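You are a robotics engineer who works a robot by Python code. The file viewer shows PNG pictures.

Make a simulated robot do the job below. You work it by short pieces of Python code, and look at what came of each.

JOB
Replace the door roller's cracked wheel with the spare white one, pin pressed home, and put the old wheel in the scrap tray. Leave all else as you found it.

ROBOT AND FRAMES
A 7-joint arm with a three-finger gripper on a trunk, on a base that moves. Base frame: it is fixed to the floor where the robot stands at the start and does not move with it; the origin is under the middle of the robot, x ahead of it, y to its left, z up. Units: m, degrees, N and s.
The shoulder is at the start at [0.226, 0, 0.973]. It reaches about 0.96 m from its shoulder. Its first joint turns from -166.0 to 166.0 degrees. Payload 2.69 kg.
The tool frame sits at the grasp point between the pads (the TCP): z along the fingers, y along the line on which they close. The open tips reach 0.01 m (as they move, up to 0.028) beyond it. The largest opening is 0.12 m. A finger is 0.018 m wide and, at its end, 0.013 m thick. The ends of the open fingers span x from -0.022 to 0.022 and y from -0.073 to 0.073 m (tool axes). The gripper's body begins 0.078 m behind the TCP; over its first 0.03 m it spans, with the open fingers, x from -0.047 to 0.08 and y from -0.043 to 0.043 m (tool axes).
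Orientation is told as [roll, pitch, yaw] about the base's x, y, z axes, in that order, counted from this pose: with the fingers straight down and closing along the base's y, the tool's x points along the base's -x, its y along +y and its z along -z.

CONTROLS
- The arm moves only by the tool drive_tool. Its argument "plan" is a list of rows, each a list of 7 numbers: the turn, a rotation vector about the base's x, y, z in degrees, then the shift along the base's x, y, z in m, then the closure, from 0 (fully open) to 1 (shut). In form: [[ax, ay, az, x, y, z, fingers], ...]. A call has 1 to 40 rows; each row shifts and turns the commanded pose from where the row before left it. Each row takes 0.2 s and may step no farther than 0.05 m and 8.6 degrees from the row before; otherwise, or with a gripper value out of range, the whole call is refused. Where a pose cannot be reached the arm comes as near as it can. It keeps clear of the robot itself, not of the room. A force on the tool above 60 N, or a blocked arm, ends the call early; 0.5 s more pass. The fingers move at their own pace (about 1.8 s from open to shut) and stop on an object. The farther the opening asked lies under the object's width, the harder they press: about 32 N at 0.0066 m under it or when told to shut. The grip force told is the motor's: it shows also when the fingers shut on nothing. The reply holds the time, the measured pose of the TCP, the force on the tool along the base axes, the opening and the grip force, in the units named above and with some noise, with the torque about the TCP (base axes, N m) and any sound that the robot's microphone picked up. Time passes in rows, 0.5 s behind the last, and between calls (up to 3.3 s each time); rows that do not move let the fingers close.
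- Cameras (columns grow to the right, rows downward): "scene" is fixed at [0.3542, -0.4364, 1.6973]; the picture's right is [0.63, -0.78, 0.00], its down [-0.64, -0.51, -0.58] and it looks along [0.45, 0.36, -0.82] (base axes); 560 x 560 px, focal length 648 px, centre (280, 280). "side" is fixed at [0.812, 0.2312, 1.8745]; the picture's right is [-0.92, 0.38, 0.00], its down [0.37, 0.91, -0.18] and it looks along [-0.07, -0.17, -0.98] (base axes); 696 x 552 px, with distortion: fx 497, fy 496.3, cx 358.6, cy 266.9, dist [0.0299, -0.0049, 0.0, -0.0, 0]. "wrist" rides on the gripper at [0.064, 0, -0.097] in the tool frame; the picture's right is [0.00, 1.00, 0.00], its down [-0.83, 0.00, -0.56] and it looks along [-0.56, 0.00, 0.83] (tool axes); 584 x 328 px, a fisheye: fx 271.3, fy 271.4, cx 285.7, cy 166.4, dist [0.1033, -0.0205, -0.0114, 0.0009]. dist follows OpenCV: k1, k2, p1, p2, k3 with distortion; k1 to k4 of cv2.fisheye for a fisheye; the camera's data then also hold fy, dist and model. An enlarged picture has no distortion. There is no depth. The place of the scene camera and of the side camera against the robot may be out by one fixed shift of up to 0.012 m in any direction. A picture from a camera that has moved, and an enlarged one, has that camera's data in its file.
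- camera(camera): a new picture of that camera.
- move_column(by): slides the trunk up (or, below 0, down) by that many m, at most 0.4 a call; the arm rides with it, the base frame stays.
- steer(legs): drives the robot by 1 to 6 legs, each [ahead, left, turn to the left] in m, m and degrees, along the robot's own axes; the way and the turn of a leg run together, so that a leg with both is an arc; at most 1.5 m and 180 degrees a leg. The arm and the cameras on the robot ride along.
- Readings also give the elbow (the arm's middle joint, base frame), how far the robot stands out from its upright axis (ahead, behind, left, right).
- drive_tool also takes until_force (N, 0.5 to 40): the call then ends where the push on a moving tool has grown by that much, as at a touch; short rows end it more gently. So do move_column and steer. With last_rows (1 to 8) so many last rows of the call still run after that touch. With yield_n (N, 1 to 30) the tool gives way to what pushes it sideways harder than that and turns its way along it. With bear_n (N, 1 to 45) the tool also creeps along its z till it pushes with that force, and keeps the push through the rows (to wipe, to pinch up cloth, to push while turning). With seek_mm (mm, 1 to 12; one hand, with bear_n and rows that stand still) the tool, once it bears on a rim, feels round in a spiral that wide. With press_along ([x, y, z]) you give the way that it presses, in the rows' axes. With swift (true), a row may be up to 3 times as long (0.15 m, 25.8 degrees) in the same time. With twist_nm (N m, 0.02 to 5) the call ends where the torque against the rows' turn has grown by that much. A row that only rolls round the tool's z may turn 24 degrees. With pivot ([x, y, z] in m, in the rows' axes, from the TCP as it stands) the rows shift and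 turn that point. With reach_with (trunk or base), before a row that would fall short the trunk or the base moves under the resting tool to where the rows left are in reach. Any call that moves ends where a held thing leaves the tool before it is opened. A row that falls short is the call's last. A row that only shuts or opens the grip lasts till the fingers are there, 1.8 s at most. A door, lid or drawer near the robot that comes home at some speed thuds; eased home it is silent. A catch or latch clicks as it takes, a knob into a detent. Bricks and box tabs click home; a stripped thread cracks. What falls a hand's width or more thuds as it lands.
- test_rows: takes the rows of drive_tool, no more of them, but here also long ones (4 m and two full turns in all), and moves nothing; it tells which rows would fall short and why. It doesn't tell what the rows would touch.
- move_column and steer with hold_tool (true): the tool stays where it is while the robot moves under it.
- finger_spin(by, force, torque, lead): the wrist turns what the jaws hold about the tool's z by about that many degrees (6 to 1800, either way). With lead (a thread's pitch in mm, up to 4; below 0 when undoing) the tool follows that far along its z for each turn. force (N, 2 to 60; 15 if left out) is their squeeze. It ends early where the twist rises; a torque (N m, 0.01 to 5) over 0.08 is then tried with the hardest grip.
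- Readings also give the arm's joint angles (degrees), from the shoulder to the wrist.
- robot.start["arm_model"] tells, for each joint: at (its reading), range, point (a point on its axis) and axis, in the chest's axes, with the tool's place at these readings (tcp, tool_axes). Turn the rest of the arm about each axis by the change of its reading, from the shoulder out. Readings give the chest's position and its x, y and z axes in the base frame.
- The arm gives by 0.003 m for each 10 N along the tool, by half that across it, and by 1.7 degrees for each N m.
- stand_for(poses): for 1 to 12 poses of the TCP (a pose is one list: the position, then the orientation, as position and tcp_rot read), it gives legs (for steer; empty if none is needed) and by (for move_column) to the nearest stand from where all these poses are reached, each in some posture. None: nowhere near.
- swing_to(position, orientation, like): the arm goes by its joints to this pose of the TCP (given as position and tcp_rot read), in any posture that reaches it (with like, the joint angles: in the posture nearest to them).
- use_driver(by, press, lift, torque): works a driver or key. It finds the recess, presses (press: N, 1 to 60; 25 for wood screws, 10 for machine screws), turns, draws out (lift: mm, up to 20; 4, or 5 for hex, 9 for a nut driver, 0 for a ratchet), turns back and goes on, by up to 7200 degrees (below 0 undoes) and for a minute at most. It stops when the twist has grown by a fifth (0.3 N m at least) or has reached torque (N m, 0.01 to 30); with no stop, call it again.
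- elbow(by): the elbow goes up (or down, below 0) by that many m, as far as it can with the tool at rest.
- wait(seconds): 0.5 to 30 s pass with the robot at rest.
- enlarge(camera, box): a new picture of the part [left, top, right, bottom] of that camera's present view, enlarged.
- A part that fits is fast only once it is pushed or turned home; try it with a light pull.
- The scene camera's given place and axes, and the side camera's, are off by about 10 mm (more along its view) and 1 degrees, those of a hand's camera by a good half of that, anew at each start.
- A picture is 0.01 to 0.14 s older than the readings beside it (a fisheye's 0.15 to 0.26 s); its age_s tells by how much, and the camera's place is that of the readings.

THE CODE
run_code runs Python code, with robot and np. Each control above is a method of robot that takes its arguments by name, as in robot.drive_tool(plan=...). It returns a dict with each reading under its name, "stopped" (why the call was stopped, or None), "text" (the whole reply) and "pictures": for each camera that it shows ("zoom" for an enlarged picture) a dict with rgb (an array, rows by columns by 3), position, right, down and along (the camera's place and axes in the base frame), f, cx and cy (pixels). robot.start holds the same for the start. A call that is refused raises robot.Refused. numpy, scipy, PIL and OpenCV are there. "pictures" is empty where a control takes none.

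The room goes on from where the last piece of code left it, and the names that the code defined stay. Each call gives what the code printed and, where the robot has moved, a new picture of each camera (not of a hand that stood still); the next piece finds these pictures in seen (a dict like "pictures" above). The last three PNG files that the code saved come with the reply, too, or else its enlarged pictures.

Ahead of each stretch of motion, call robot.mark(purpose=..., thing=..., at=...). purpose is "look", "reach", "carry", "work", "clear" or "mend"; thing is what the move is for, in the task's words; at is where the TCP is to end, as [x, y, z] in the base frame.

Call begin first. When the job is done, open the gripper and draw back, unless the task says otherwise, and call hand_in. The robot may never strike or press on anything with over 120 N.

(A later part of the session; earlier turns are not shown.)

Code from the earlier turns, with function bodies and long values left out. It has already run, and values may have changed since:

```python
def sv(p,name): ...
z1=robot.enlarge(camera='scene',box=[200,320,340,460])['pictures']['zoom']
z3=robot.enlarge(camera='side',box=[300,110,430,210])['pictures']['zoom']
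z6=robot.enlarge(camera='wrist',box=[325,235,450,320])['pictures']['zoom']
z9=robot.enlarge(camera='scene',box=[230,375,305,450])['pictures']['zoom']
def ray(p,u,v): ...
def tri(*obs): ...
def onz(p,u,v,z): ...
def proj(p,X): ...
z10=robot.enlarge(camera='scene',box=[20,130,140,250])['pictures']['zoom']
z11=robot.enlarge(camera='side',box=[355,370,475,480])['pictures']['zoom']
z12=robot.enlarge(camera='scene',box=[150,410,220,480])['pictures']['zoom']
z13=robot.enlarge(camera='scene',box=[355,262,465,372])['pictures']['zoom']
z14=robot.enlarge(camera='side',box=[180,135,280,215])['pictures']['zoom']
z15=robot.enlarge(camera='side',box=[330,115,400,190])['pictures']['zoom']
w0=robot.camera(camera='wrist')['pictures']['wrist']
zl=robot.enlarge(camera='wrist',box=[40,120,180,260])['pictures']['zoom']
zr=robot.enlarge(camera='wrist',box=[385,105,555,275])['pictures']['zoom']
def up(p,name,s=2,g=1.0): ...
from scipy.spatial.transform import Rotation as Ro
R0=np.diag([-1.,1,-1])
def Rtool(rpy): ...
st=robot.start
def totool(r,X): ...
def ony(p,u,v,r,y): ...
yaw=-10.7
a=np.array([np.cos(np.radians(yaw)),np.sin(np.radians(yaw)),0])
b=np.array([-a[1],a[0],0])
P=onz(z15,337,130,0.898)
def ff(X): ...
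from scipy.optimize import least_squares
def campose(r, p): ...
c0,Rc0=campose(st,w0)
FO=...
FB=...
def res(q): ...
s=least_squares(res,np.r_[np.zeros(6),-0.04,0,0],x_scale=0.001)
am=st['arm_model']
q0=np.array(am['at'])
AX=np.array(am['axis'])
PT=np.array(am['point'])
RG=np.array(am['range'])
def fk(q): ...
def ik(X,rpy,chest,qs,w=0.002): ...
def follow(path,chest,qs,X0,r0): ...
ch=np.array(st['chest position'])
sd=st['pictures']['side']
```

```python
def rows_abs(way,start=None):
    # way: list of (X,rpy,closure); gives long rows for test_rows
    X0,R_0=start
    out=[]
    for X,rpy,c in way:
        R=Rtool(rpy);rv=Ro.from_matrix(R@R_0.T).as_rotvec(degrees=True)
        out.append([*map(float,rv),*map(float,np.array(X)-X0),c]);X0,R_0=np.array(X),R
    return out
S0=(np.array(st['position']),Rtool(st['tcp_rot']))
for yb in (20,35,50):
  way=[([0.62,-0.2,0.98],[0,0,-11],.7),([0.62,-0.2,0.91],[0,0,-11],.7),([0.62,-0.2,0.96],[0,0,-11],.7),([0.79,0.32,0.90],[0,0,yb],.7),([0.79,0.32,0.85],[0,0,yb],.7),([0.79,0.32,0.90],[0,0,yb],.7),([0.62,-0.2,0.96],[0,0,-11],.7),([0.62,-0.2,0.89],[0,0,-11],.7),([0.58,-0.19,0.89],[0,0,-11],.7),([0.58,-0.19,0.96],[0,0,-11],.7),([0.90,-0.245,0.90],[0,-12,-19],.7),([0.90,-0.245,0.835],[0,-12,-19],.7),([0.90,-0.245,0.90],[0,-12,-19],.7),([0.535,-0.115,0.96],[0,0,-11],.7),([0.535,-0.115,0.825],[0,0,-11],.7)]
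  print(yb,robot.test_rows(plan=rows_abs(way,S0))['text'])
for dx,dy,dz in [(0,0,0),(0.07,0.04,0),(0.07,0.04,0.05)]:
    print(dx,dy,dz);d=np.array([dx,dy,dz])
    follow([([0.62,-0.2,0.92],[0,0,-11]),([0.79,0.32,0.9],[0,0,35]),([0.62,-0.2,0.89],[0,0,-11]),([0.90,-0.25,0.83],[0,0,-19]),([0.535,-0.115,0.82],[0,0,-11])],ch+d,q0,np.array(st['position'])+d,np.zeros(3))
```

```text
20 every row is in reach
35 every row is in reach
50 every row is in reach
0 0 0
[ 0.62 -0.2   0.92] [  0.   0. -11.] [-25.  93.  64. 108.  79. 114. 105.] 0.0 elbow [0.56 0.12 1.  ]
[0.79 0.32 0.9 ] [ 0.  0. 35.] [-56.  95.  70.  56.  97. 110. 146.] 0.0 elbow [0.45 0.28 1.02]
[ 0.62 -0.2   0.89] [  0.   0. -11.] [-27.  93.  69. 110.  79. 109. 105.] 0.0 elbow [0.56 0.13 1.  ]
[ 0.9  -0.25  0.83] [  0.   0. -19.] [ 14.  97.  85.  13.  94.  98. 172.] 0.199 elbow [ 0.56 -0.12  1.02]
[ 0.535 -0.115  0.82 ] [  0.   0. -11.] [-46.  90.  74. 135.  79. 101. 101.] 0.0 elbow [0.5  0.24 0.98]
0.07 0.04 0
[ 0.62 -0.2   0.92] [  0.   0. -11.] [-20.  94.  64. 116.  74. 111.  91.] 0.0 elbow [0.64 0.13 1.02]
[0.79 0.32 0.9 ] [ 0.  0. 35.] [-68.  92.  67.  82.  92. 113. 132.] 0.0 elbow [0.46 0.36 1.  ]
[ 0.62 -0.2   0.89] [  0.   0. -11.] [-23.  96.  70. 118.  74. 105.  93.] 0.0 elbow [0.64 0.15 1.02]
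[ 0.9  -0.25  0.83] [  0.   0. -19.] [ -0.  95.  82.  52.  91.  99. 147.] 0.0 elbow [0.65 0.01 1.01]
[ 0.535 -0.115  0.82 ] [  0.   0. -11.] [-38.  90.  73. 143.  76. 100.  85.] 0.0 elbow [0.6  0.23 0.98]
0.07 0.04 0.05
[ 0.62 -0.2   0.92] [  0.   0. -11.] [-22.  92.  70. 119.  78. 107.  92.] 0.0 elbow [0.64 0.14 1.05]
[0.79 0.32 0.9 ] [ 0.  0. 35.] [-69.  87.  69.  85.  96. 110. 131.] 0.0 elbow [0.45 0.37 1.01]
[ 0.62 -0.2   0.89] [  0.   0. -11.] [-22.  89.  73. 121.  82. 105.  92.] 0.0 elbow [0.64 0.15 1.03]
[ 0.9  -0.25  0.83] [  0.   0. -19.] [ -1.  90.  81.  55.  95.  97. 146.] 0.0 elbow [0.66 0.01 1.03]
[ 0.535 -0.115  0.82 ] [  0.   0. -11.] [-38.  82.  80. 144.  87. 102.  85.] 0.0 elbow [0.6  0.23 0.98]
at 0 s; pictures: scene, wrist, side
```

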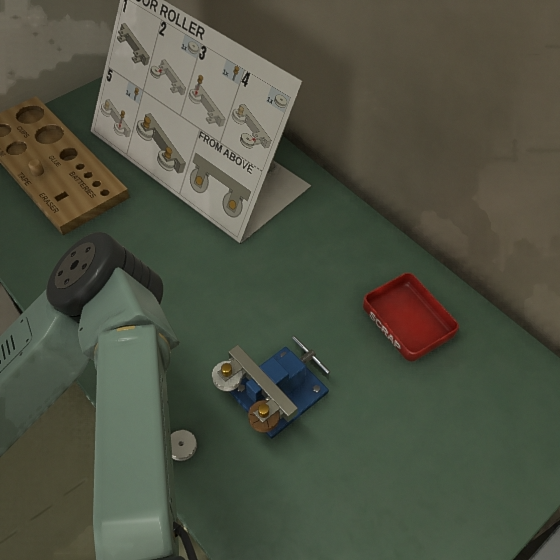

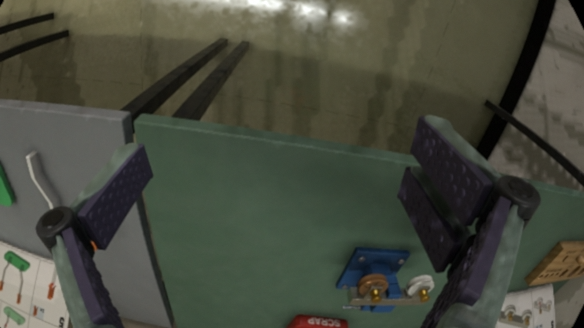

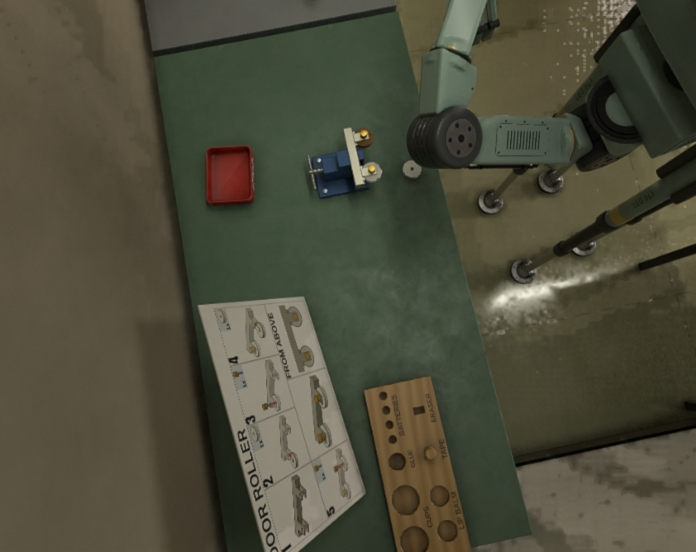

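```python
from scipy.interpolate import CubicSpline, PchipInterpolator
from scipy.spatial.transform import Slerp
class G: pass
G.X=np.array(st['position']);G.R=Rtool([0,0,0]);G.c=0.0;G.r=st
LOG=[]
def show(r):
    print({k:r[k] for k in ('stopped','time','position','tcp_rot','ft_force','ft_torque','width','gripper_force','joint angles','elbow','chest position') if k in r})
    ex=[l for l in r['text'].split('\n') if l.split(':')[0] not in r]
    if ex: print('   ',ex)
def mkrows(way,step=0.035,rstep=6.0,nmin=1,smooth=True,ease=True):
    # way: list of (X,rpy or None,closure or None); one flowing path through them
    Xs=[G.X];Rs=[G.R];cs=[G.c]
    for X,rpy,c in way:
        Xs.append(np.array(X,float));Rs.append(Rs[-1] if rpy is None else (Rtool(rpy) if np.ndim(rpy)==1 else np.array(rpy)));cs.append(cs[-1] if c is None else c)
    Xs=np.array(Xs);Rr=Ro.from_matrix(np.array(Rs))
    seg=[max(np.linalg.norm(Xs[i+1]-Xs[i])/step,np.degrees((Rr[i+1]*Rr[i].inv()).magnitude())/rstep,1e-3) for i in range(len(way))]
    t=np.r_[0,np.cumsum(seg)]
    n=max(nmin,int(np.ceil(t[-1]*(1.25 if ease else 1))))
    u=np.arange(n+1)/n
    if ease and n>=4:
        v=np.minimum(1,np.minimum(np.arange(n)+1,n-np.arange(n))/2.5);u=np.r_[0,np.cumsum(v)]/v.sum()
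    tt=np.clip(u*t[-1],0,t[-1])
    P=PchipInterpolator(t,Xs)(tt) if smooth and len(way)>1 else np.stack([np.interp(tt,t,Xs[:,k]) for k in range(3)],1)
    Q=Slerp(t,Rr)(tt);C=np.interp(tt,t,cs)
    rows=[[*map(float,(Q[i+1]*Q[i].inv()).as_rotvec(degrees=True)),*map(float,P[i+1]-P[i]),float(C[i+1])] for i in range(n)]
    return rows,Xs[-1],Rs[-1],cs[-1]
def go(way,step=0.035,rstep=6.0,nmin=1,smooth=True,ease=True,hold=0,**kw):
    rows,X,R,c=mkrows(way,step,rstep,nmin,smooth,ease)
    rows+= [[0,0,0,0,0,0,c]]*hold
    r=robot.drive_tool(plan=rows,**kw)
    G.c=c;G.r=r
    if r['stopped'] or kw: G.X=np.array(r['position']);G.R=R if not r['stopped'] else Rtool(r['tcp_rot'])
    else: G.X,G.R=X,R
    LOG.append(r);show(r);print('cmd',G.X);return r
def shot(cam,box): 
    p=robot.enlarge(camera=cam,box=[int(x) for x in box])['pictures']['zoom'];p['r']=G.r;p['cam']=cam;return p
YAW=-10.7
robot.mark(purpose='reach',thing='pin of the cracked wheel',at=[0.621,-0.198,0.912])
r=go([([0.600,-0.196,0.968],[0,0,YAW],0.66)],hold=2)
```

```text
{'stopped': None, 'time': 2.8, 'position': [0.6027, -0.1953, 0.9665], 'tcp_rot': [0.2, 0.1, -10.6], 'ft_force': [0.1, 0.2, 0.6], 'ft_torque': [-0.03, -0.02, -0.01], 'width': 0.0411, 'gripper_force': 0.1, 'joint angles': [-30.3, 107.7, 67.4, 107.5, 65.4, 105.1, 106.7], 'elbow': [0.5355, 0.1402, 1.0961], 'chest position': [0.1252, 0.0003, 0.9718]}
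cmd [ 0.6   -0.196  0.968]
at 3 s; pictures: scene, wrist, side
```

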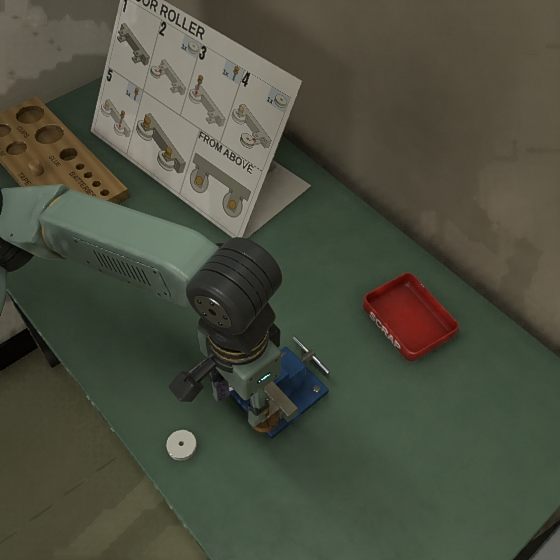

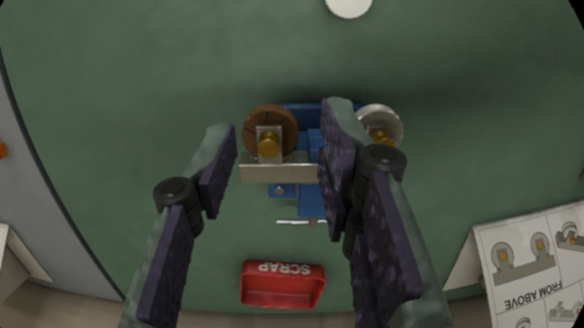

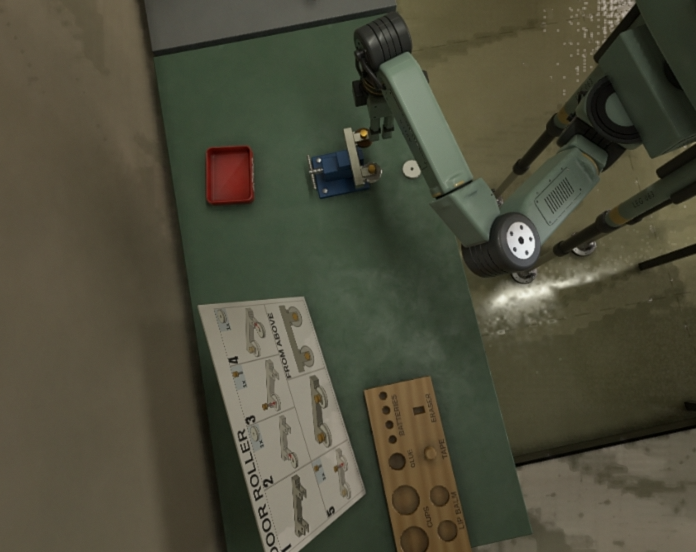

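```python
rA=G.r
wA=seen['wrist']
a1=shot('wrist',[205,85,365,245]);a2=shot('side',[335,85,415,165]);a3=shot('scene',[195,350,295,450])
c=robot.camera(camera='wrist');print(c.keys());print(c['text'])
for k in range(4): print(robot.camera(camera='wrist')['pictures']['wrist']['position'])
up(a1,'a1.png',1.6,0.7);up(a2,'a2.png',1.3,0.7);up(a3,'a3.png',1.5,0.7)
```

```text
dict_keys(['stopped', 'text', 'taken', 'pictures'])
taken
[ 0.5419 -0.183   1.0626]
[ 0.5419 -0.183   1.0626]
[ 0.5419 -0.183   1.0626]
[ 0.5419 -0.183   1.0626]
at 3 s; pictures: a1.png, a2.png, a3.png
```

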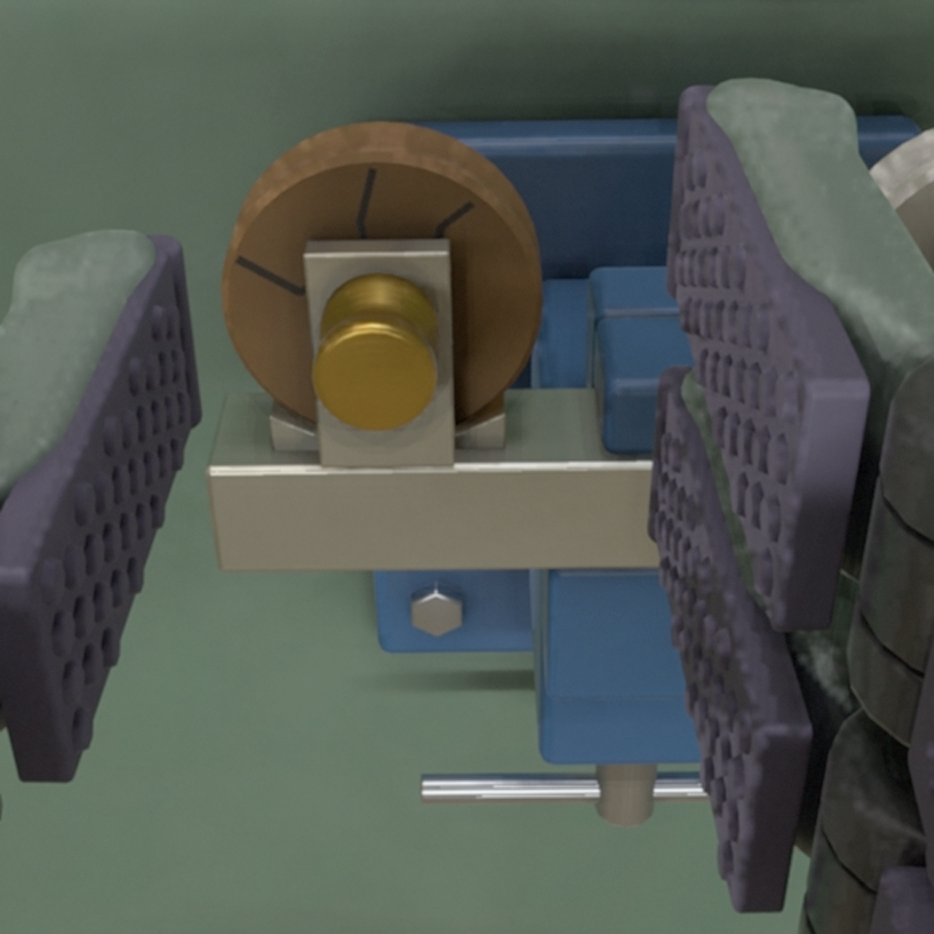

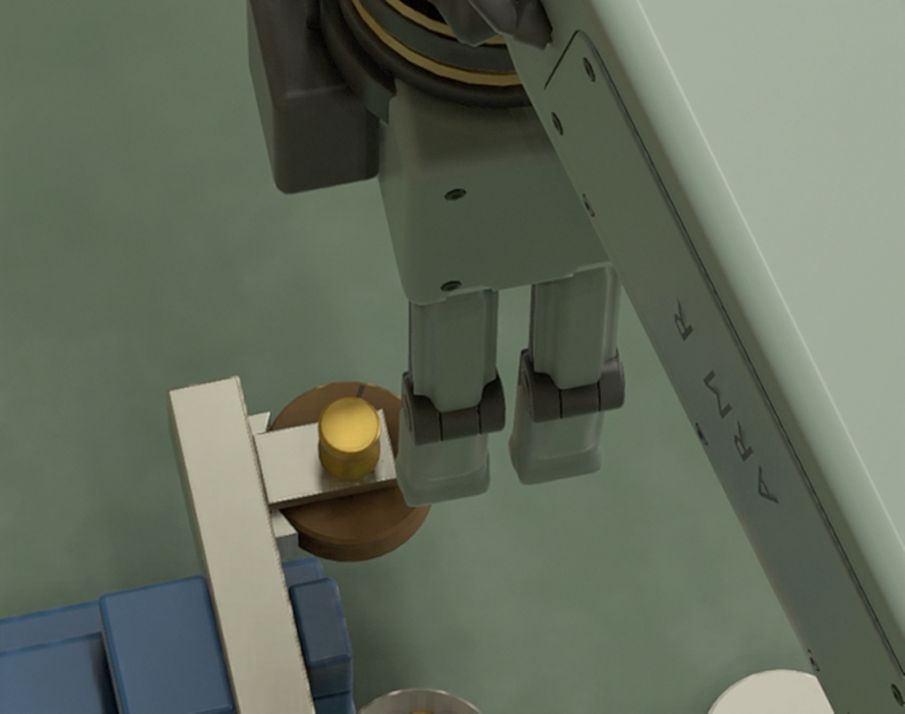

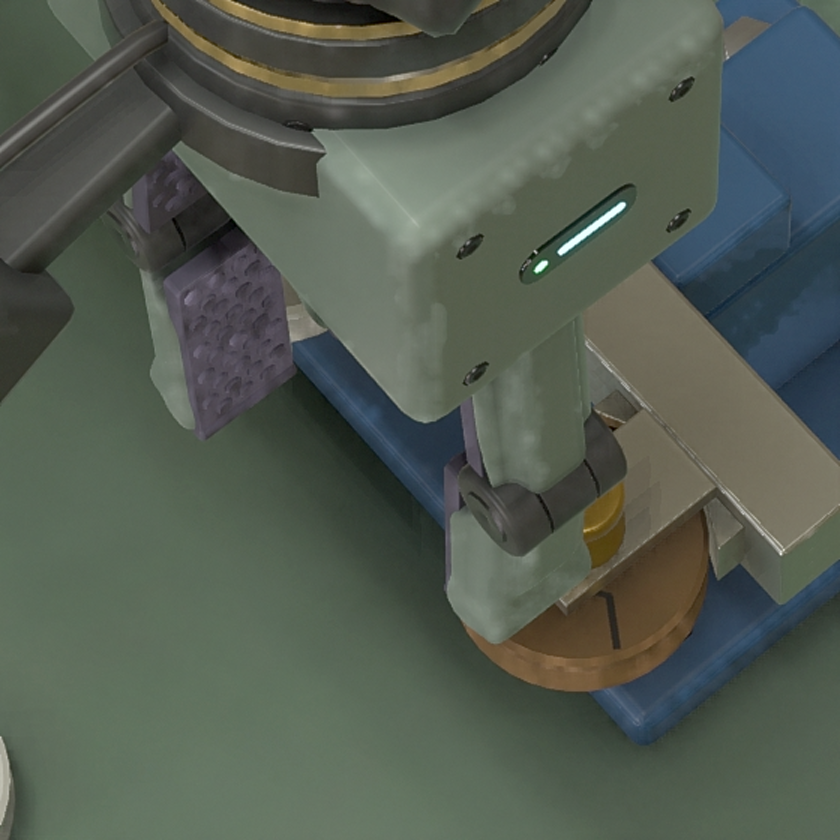

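```python
for p in (z1,z9,z10,z12,z13): p['cam']='scene';p['r']=st
for p in (z3,z11,z14,z15): p['cam']='side';p['r']=st
for p in (z6,zl,zr,w0): p['cam']='wrist';p['r']=st
print(campose(rA,a1))
OBS=[]  # (name,pic,u,v,sigma)
def ob(p,s,sig=1.5,**kw):
    for n,(u,v) in kw.items(): OBS.append((n,p,u/s,v/s,sig))
ob(z1,1,pin=(255,354),pin2=(106,190),barA=(353,382),barB=(390,351),barC=(115,126),barD=(153,99),f1=(250,406),f2=(215,372),f3=(321,351),bolt=(467,273))
ob(z9,1,2,pin=(253,251),barA=(436,304),barB=(504,250),f1=(243,352),f2=(180,284),f3=(374,248),f4=(311,177))
ob(z3,1,pin=(340,129),pin2=(383,316),barA=(274,101),barB=(233,107),barC=(340,400),barD=(297,407),f1=(361,119),f2=(369,160),f3=(283,134),bolt=(97,273),spare=(600,320))
ob(z15,1,pin=(337,130),pin2=(396,386),barA=(246,91),barB=(189,102),barC=(337,499),f1=(363,119),f2=(376,174),f3=(261,139),f4=(273,194))
ob(z6,1,2,pin=(217,358),pin2=(437,380),bolt=(83,292),barB=(105,370))
ob(a1,1.6,pin=(375,381),barA=(209,469),barB=(219,569),f1=(306,255),f2=(450,254),f3=(321,466),f4=(453,464),bolt=(437,615))
ob(z12,1,spare=(251,267))
ob(z10,1,b1=(396,293),b2=(356,251),b3=(319,211),b4=(280,171));ob(z11,1,b1=(189,129),b2=(204,201),b3=(220,274),b4=(236,347))
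ob(zr,1.5,2,b1=(763,792),b2=(804,796),b3=(844,799))
TOBS=[] # (pic,u,v,x,side,level,key)
def tob(p,s,key,lst):
    for (u,v),x,sd_,lv in lst: TOBS.append((p,u/s,v/s,x,sd_,lv,key))
for L,lv in((FO,0),(FB,1)):
    for p,uv,(x,s_) in L: tob(p,1.5,'open',[(uv,x,s_,lv)])
tob(a1,1.6,'A',[((181,240),.009,-1,0),((201,420),-.009,-1,0),((682,93),.022,1,0),((668,290),.004,1,0),((665,370),-.004,1,0),((649,535),-.022,1,0),((27,572),.009,-1,1),((72,780),-.009,-1,1),((808,385),.022,1,1),((778,630),.004,1,1),((760,730),-.004,1,1),((737,910),-.022,1,1)])
tob(a3,1.5,'A',[((200,438),.022,1,0),((294,374),.004,1,0)])
def cor(p,q):
    # corrected camera
    Rc=np.stack([p['right'],p['down'],p['along']],1);o=np.array(p['position'])
    o2=o+Rc@q[:3];R2=Rc@Ro.from_rotvec(q[3:6]).as_matrix()
    d=dict(p);d.update(position=o2,right=R2[:,0],down=R2[:,1],along=R2[:,2]);return d
def toolpose(p):
    if p['cam']=='wrist':
        Rc=np.stack([p['right'],p['down'],p['along']],1);R=Rc@RcN.T
        return np.array(p['position'])-R@cN,R
    return np.array(p['r']['position']),Rtool(p['r']['tcp_rot'])
cN=(campose(rA,a1)[0]+c0)/2;RcN=Ro.from_matrix([campose(rA,a1)[1],Rc0]).mean().as_matrix()
CAMS=['wrist','scene','side']
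def BA():
    names=sorted({o[0] for o in OBS});keys=sorted({t[6] for t in TOBS})
    views=sorted({o[1]['r']['time'] for o in OBS if o[1]['cam']=='wrist'})
    X0=[]
    for n in names:
        L=[(o[1],o[2],o[3]) for o in OBS if o[0]==n];X0.append(tri(*L)[0])
    x0=np.r_[np.zeros(18),np.ravel(X0),np.full(len(keys),0.02),np.zeros(6*len(views)),0.046,0,0,0]
    i1=18+3*len(names);i2=i1+len(keys)
    def f(x,det=False):
        out=[];lab=[]
        for n,p,u,v,sg in OBS:
            k=CAMS.index(p['cam']);q=x[6*k:6*k+6]
            if k==0: j=i2+6*views.index(p['r']['time']);q=q+x[j:j+6]
            i=18+3*names.index(n);out+=list((proj(cor(p,q),x[i:i+3])[0]-[u,v])/sg);lab+=[(n,p['cam'],p['r']['time'])]*2
        for p,u,v,xx,sd_,lv,key in TOBS:
            k=CAMS.index(p['cam']);o,R=toolpose(p);zt=x[i1+keys.index(key)]
            xx=xx+x[-3]*(1 if xx in(0.009,0.022,-0.004) else -1)
            X=o+R@np.array([xx,sd_*(p['r']['width']/2+x[-2+lv]),zt-lv*x[-4]])
            out+=list((proj(cor(p,x[6*k:6*k+6]),X)[0]-[u,v])/2.5);lab+=[(key,round(xx,3),sd_,lv,p['cam'])]*2
        if det: return out,lab
        pri=np.r_[x[:3]/.006,x[3:6]/.01,x[6:9]/.012,x[9:12]/.017,x[12:15]/.012,x[15:18]/.017,(x[i1+keys.index('open')]-0.01)/0.001,x[-3]/.001,x[-2:]/.002]
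        vv=x[i2:-4].reshape(-1,6)/np.array([.0004]*3+[.002]*3)
        return np.r_[out,pri,vv.ravel()]
    s=least_squares(f,x0,x_scale=0.001,loss='soft_l1',f_scale=2)
    x=s.x;sig=np.sqrt(np.diag(np.linalg.inv(s.jac.T@s.jac)))
    G.q={c:x[6*k:6*k+6] for k,c in enumerate(CAMS)};G.P={n:x[18+3*i:21+3*i] for i,n in enumerate(names)}
    print('cams',G.q)
    for i,n in enumerate(names): print(n,G.P[n],sig[18+3*i:21+3*i])
    print(dict(zip(keys,x[i1:i2])),sig[i1:i2],x[-4:]);print('views',x[i2:-4].reshape(-1,6))
    o,l=f(x,True);print('rms',np.sqrt(np.mean(np.square(o))),[(l[i],round(o[i],1)) for i in range(len(o)) if abs(o[i])>2.2])
BA()
def C(p): return cor(p,G.q[p['cam']])
```

```text
(array([ 0.0622,  0.0012, -0.096 ]), array([[ 0.0025, -0.8324, -0.5541],
       [ 1.    ,  0.002 ,  0.0014],
       [-0.    , -0.5541,  0.8324]]))
cams {'wrist': array([ 0.0044, -0.0057,  0.003 , -0.0048, -0.0035,  0.0044]), 'scene': array([ 0.0089,  0.0019, -0.005 ,  0.0051,  0.0048, -0.0109]), 'side': array([-0.0012, -0.0015, -0.0065,  0.0014, -0.0053, -0.0056])}
b1 [0.7966 0.3138 0.8214] [0.0031 0.0035 0.0034]
b2 [0.8018 0.3426 0.8215] [0.0032 0.0038 0.0035]
b3 [0.8071 0.3714 0.821 ] [0.0033 0.004  0.0036]
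b4 [0.8119 0.4    0.8217] [0.0035 0.0043 0.0039]
barA [ 0.6467 -0.2353  0.8826] [0.0008 0.0006 0.0018]
barB [ 0.6631 -0.2384  0.8832] [0.0009 0.0006 0.0018]
barC [ 0.6694 -0.108   0.8831] [0.0011 0.0008 0.002 ]
barD [ 0.6864 -0.1112  0.8831] [0.0012 0.0009 0.0021]
bolt [ 0.7338 -0.2228  0.8116] [0.0015 0.0009 0.0024]
f1 [ 0.6178 -0.2143  0.8827] [0.0007 0.0005 0.0019]
f2 [ 0.6209 -0.1968  0.8823] [0.0008 0.0005 0.0019]
f3 [ 0.6484 -0.2199  0.8831] [0.0009 0.0006 0.0018]
f4 [ 0.6516 -0.2022  0.8832] [0.0009 0.0006 0.0018]
pin [ 0.6291 -0.2074  0.8969] [0.0007 0.0005 0.0017]
pin2 [ 0.6431 -0.1284  0.8974] [0.0009 0.0007 0.0018]
spare [ 0.5432 -0.1244  0.8086] [0.0009 0.001  0.0026]
{'A': np.float64(0.028261646104474385), 'open': np.float64(0.009913704525697216)} [0.001 0.001] [ 0.0461 -0.0003  0.0005  0.0021]
views [[ 0.0001 -0.0001  0.      0.0004  0.0011 -0.0003]
 [-0.0004 -0.      0.0001  0.0002 -0.002  -0.0006]]
rms 0.4739662765705501 []
at 3 s; pictures: none, as the robot has not moved
```

```python
def fkr(r):
    p,R,_=fk(np.array(r['joint angles']));return p+np.array(r['chest position']),Ro.from_matrix(R@R0.T).as_euler('xyz',degrees=True)
print(fkr(st),fkr(rA),rA['robot x, y, heading'])
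for k in range(2):
    r=robot.wait(seconds=0.5);show(r);print(r['robot x, y, heading'],fkr(r));p=robot.camera(camera='wrist')['pictures']['wrist'];print(p['position'],p['right'],p['along'],campose(r,p)[0])
```

```text
(array([ 0.3521, -0.3341,  0.9852]), array([-0.0278, -0.0699,  0.0657])) (array([ 0.6013, -0.1951,  0.9657]), array([  0.1161,   0.1761, -10.7588])) [-0.0028, -0.0015, -0.0]
{'stopped': None, 'time': 3.3, 'position': [0.6024, -0.1953, 0.9666], 'tcp_rot': [0.2, 0.1, -10.6], 'ft_force': [-0.5, -0.4, 1.0], 'ft_torque': [0.01, 0.02, 0.02], 'width': 0.0411, 'gripper_force': 0.1, 'joint angles': [-30.3, 107.7, 67.4, 107.5, 65.4, 105.1, 106.6], 'elbow': [0.5355, 0.1402, 1.0961], 'chest position': [0.1251, 0.0003, 0.9718]}
[-0.0028, -0.0015, -0.0] (array([ 0.6012, -0.1951,  0.9657]), array([  0.1164,   0.1759, -10.6588]))
[ 0.5415 -0.1831  1.0627] [0.1807 0.9836 0.0039] [ 0.5452 -0.0968 -0.8327] [ 0.0623  0.0011 -0.096 ]
{'stopped': None, 'time': 3.8, 'position': [0.6024, -0.1954, 0.9666], 'tcp_rot': [0.2, 0.1, -10.6], 'ft_force': [0.2, -0.4, 0.0], 'ft_torque': [0.01, 0.01, -0.02], 'width': 0.0411, 'gripper_force': 0.1, 'joint angles': [-30.3, 107.7, 67.4, 107.5, 65.4, 105.1, 106.6], 'elbow': [0.5355, 0.1402, 1.0961], 'chest position': [0.1251, 0.0003, 0.9718]}
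[-0.0028, -0.0015, -0.0] (array([ 0.6012, -0.1951,  0.9657]), array([  0.1164,   0.1759, -10.6588]))
[ 0.5415 -0.1831  1.0626] [0.1806 0.9836 0.0039] [ 0.545  -0.0968 -0.8328] [ 0.0623  0.0012 -0.0959]
at 4 s; pictures: scene, wrist, side
```

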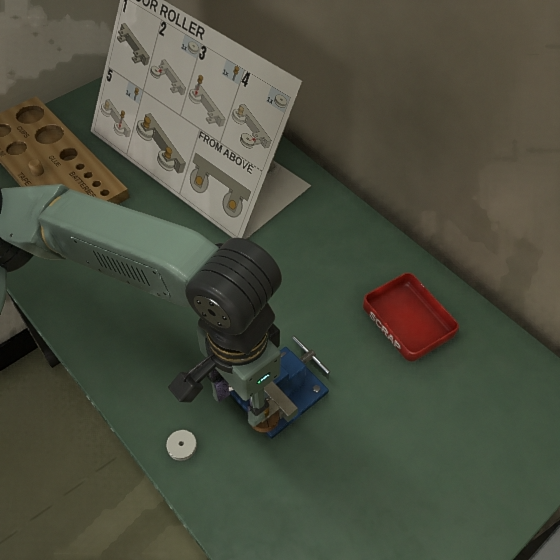

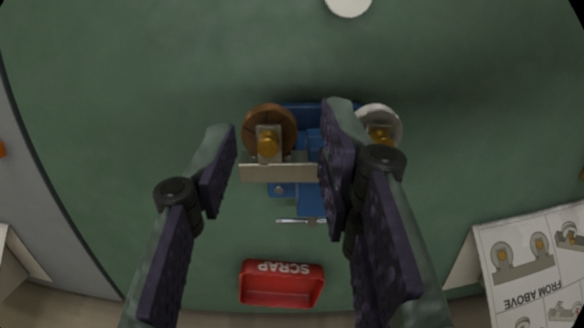

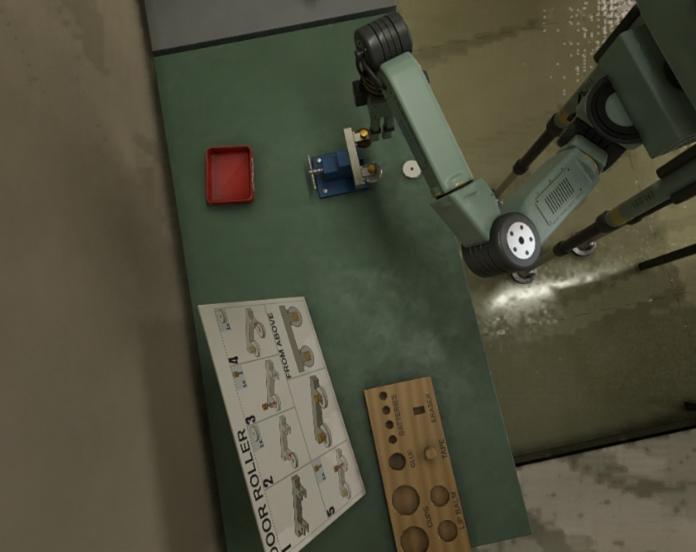

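```python
def tp():
    p=robot.camera(camera='wrist')['pictures']['wrist'];p['cam']='wrist';p['r']=G.r
    o,R=toolpose(p);return o,R,p
def rpy(R): return Ro.from_matrix(R@R0.T).as_euler('xyz',degrees=True)
G.r=r
o,R,_=tp();print(o,rpy(R))
d=G.P['barD']+G.P['barC']-G.P['barA']-G.P['barB'];YAW=-np.degrees(np.arctan2(d[0],d[1]));print(YAW)
tgt=np.array([*G.P['pin'][:2],0.931])
r=go([(G.X+tgt-o,[0,0,YAW],0.75)],step=0.02,hold=3)
o,R,_=tp();print(o,rpy(R))
rB=G.r
b1=shot('wrist',[205,85,365,245]);b2=shot('side',[325,85,405,165]);b3=shot('scene',[215,350,315,450])
up(b1,'a1.png',1.6,0.7);up(b2,'a2.png',1.3,0.7);up(b3,'a3.png',1.5,0.7)
```

```text
[ 0.6019 -0.1936  0.9666] [  0.2766   0.1005 -10.5555]
-10.249683329661021
{'stopped': None, 'time': 5.0, 'position': [0.6279, -0.2095, 0.9315], 'tcp_rot': [0.0, 0.2, -10.2], 'ft_force': [1.0, 0.2, -0.2], 'ft_torque': [0.05, 0.03, -0.03], 'width': 0.0302, 'gripper_force': 0.1, 'joint angles': [-27.9, 105.2, 72.2, 105.1, 70.0, 102.6, 108.3], 'elbow': [0.5479, 0.1308, 1.0769], 'chest position': [0.1252, 0.0003, 0.9718]}
cmd [ 0.6272 -0.2097  0.9324]
[ 0.6263 -0.2081  0.9309] [  0.1246   0.2025 -10.022 ]
at 5 s; pictures: scene, wrist, side, a1.png, a2.png, a3.png
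```

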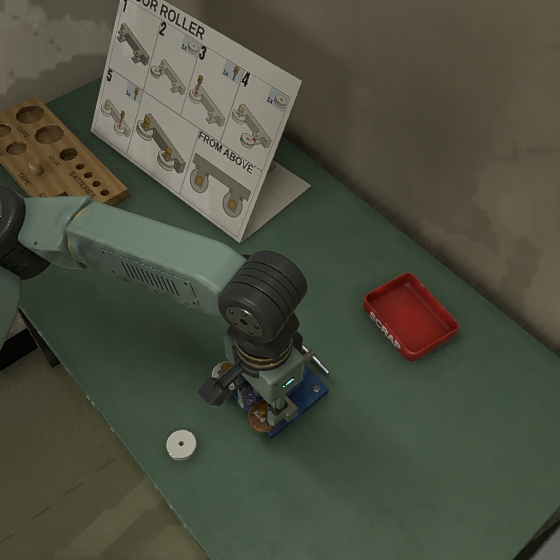

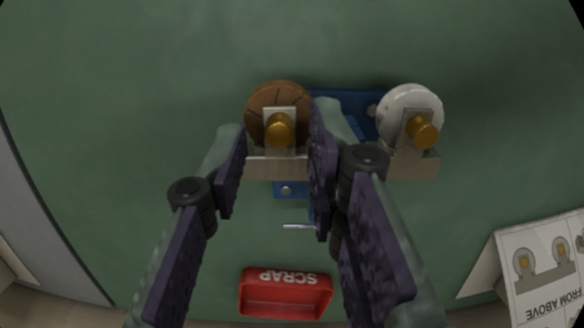

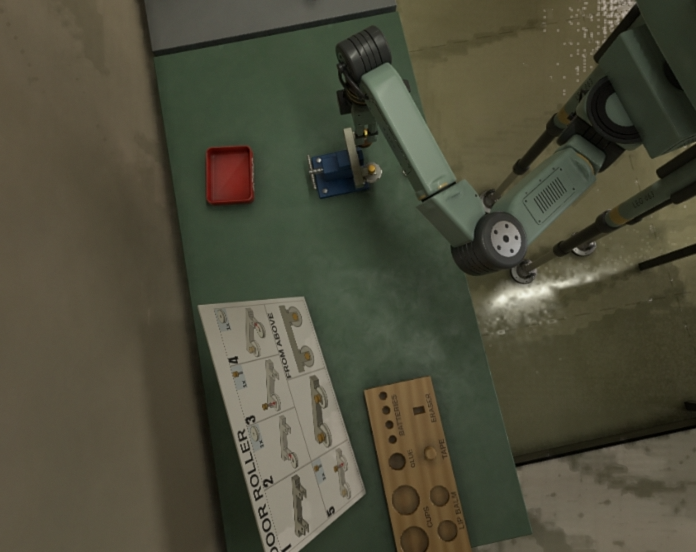

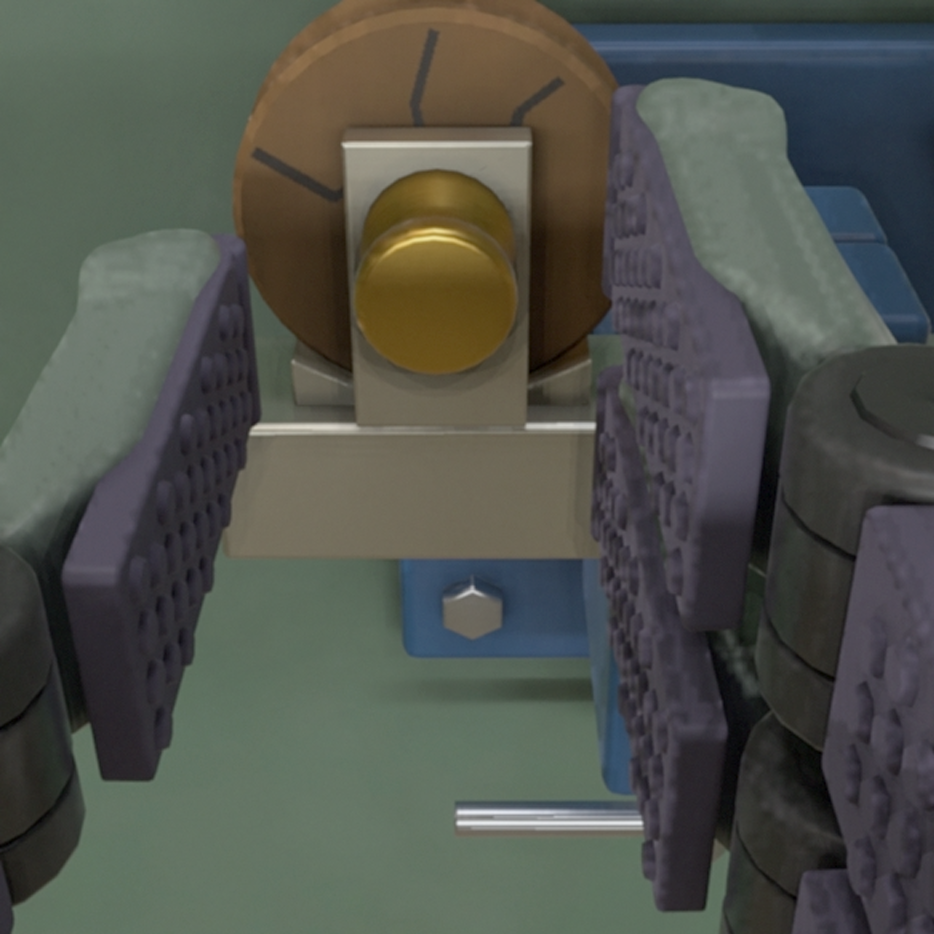

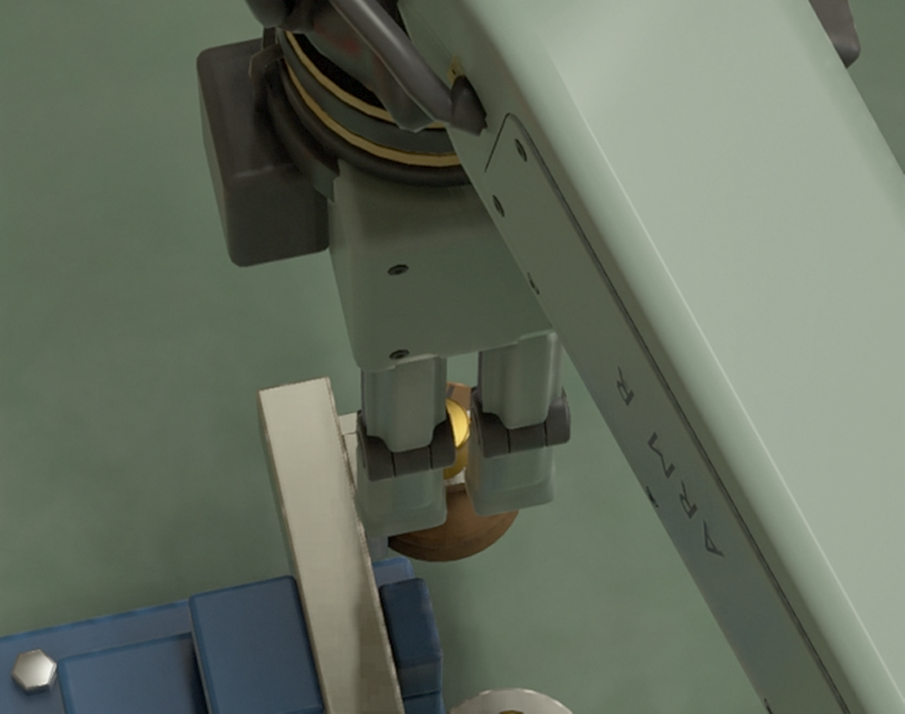

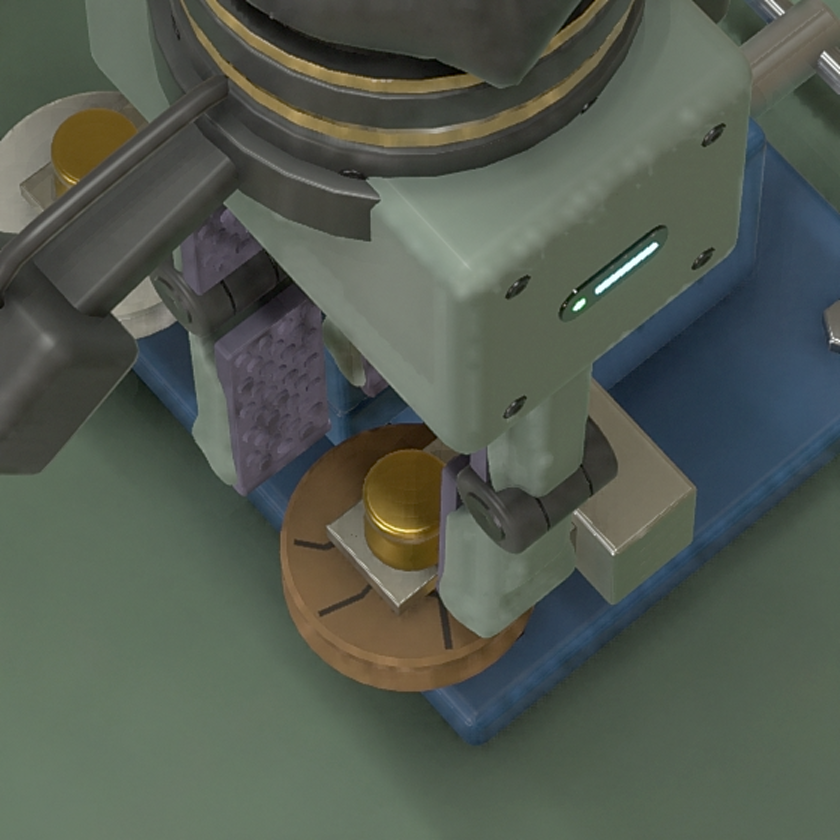

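```python
ob(b1,1.6,pin=(437,301),barB=(225,557),f1=(343,143),f2=(532,141),f3=(357,426),f4=(527,424),bolt=(472,612))
tob(b1,1.6,'B',[((243,240),.009,-1,0),((261,420),-.009,-1,0),((615,90),.022,1,0),((607,290),.004,1,0),((599,372),-.004,1,0),((591,535),-.022,1,0),((115,572),.009,-1,1),((153,778),-.009,-1,1),((712,385),.022,1,1),((686,630),.004,1,1),((676,730),-.004,1,1),((657,908),-.022,1,1)])
tob(b3,1.5,'B',[((241,493),.022,1,0),((330,428),.004,1,0)])
TP={}
for p in (w0,a1,b1): TP[p['r']['time']]=toolpose(p)
_tp=toolpose
def toolpose(p):
    if p['cam']!='wrist' and p['r']['time'] in TP: return TP[p['r']['time']]
    return _tp(p)
BA()
o,R,_=tp();print('pin in tool',R.T@(G.P['pin']-o),'f1',R.T@(G.P['f1']-o),'f4',R.T@(G.P['f4']-o))
b4=shot('wrist',[355,70,475,190]);up(b4,'a1.png',1.5,0.7)
```

```text
cams {'wrist': array([ 0.0045, -0.0057,  0.003 , -0.0049, -0.0037,  0.0041]), 'scene': array([ 0.0106, -0.0024, -0.0053, -0.0006,  0.0016, -0.0074]), 'side': array([-0.0051,  0.0005, -0.0046,  0.0048,  0.0005, -0.0061])}
b1 [0.7937 0.3125 0.8228] [0.0027 0.0033 0.003 ]
b2 [0.7989 0.3412 0.8229] [0.0028 0.0035 0.0031]
b3 [0.8042 0.3699 0.8224] [0.0029 0.0037 0.0032]
b4 [0.809  0.3984 0.8231] [0.0031 0.004  0.0035]
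barA [ 0.6443 -0.235   0.8842] [0.0006 0.0004 0.0016]
barB [ 0.6607 -0.2382  0.8847] [0.0007 0.0004 0.0015]
barC [ 0.6671 -0.108   0.8847] [0.0009 0.0007 0.0018]
barD [ 0.684  -0.1112  0.8846] [0.001  0.0008 0.0019]
bolt [ 0.7307 -0.2226  0.8131] [0.0012 0.0006 0.002 ]
f1 [ 0.6154 -0.2141  0.8846] [0.0005 0.0004 0.0016]
f2 [ 0.6185 -0.1966  0.8842] [0.0006 0.0004 0.0016]
f3 [ 0.6461 -0.2197  0.8849] [0.0006 0.0004 0.0015]
f4 [ 0.6492 -0.202   0.8848] [0.0007 0.0004 0.0016]
pin [ 0.6268 -0.2072  0.8983] [0.0006 0.0004 0.0015]
pin2 [ 0.6409 -0.1284  0.8987] [0.0007 0.0006 0.0016]
spare [ 0.5405 -0.1243  0.8112] [0.0008 0.0009 0.0023]
{'A': np.float64(0.028297283351444984), 'B': np.float64(0.028294280590320506), 'open': np.float64(0.009899879310577864)} [0.001 0.001 0.001] [ 0.046  -0.0002  0.0004  0.0022]
views [[ 0.0002 -0.0001 -0.0001  0.0003  0.0025 -0.0009]
 [-0.0006 -0.0006 -0.0001  0.0028 -0.0031 -0.0005]
 [ 0.0002  0.0006  0.0002 -0.0017  0.0003  0.0004]]
rms 0.527705234033582 [(('open', np.float64(0.009), -1, 1, 'wrist'), np.float64(-2.3)), (('B', np.float64(0.022), 1, 0, 'scene'), np.float64(2.2))]
pin in tool [-0.0004  0.0009  0.0327] f1 [ 0.0095 -0.0079  0.0463] f4 [-0.0216  0.0099  0.046 ]
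at 5 s; pictures: a1.png
```

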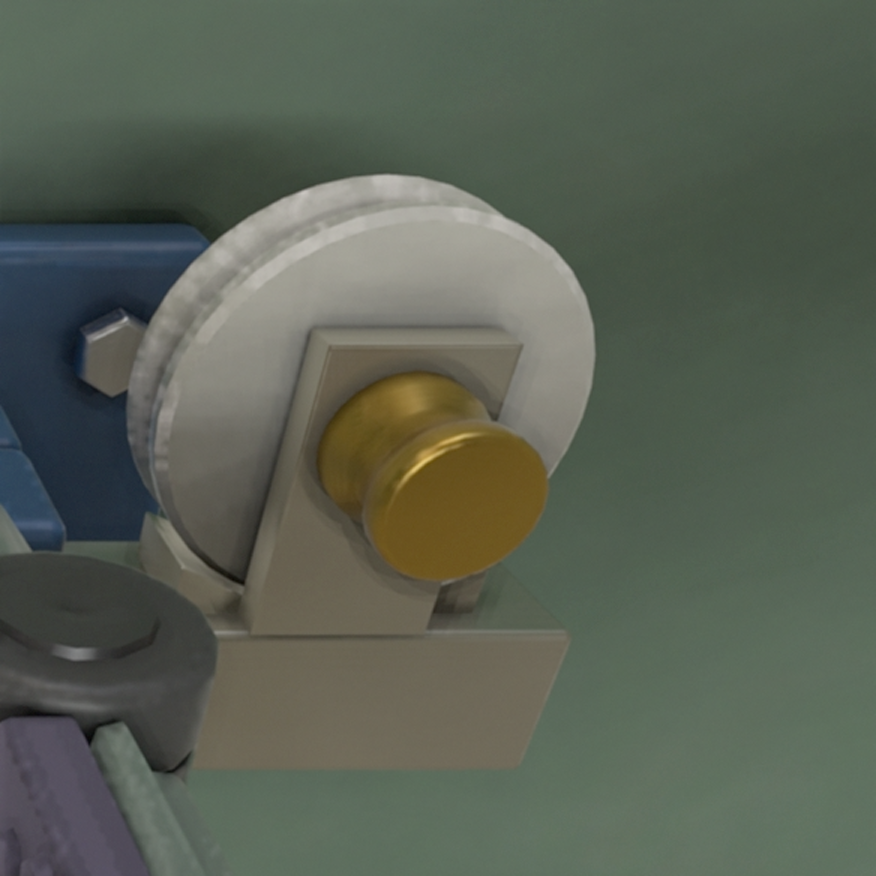

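```python
o,R,_=tp()
tgt=np.array([*G.P['pin'][:2],o[2]-0.0162])
X=G.X+tgt-o
r=go([(X,None,0.8)],step=0.008,until_force=8)
if not r['stopped']:
    G.X=X
    r=robot.drive_tool(plan=[[0,0,0,0,0,0,1.0],[0,0,0,0,0,0,1.0],[0,0,0,0,0,0,1.0]]);G.c=1.0;G.r=r;show(r)
o,R,_=tp();print(o,rpy(R));oGrip,RGrip=o,R;rGrip=G.r
c1=shot('wrist',[225,70,345,190]);c3=shot('scene',[215,360,315,460])
up(c1,'a1.png',1.5,0.7);up(c3,'a3.png',1.5,0.7)
```

```text
{'stopped': None, 'time': 6.0, 'position': [0.6286, -0.2094, 0.9151], 'tcp_rot': [0.0, 0.2, -10.2], 'ft_force': [0.1, -0.6, -0.2], 'ft_torque': [0.02, 0.01, 0.02], 'width': 0.024, 'gripper_force': 0.1, 'joint angles': [-28.2, 104.0, 73.5, 106.3, 71.4, 101.5, 108.1], 'elbow': [0.5459, 0.1323, 1.0727], 'chest position': [0.1251, 0.0003, 0.9718]}
cmd [ 0.6286 -0.2094  0.9151]
{'stopped': None, 'time': 7.4, 'position': [0.6283, -0.2079, 0.917], 'tcp_rot': [-0.1, 0.3, -10.2], 'ft_force': [-2.6, -1.3, 1.3], 'ft_torque': [-0.04, 0.08, -0.01], 'width': 0.0133, 'gripper_force': 31.5, 'joint angles': [-28.2, 104.0, 73.4, 106.2, 71.3, 101.5, 108.2], 'elbow': [0.5459, 0.1323, 1.0727], 'chest position': [0.1249, 0.0003, 0.9718]}
[ 0.6274 -0.2087  0.9167] [ -0.0488   0.209  -10.15  ]
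at 7 s; pictures: scene, wrist, side, a1.png, a3.png
```

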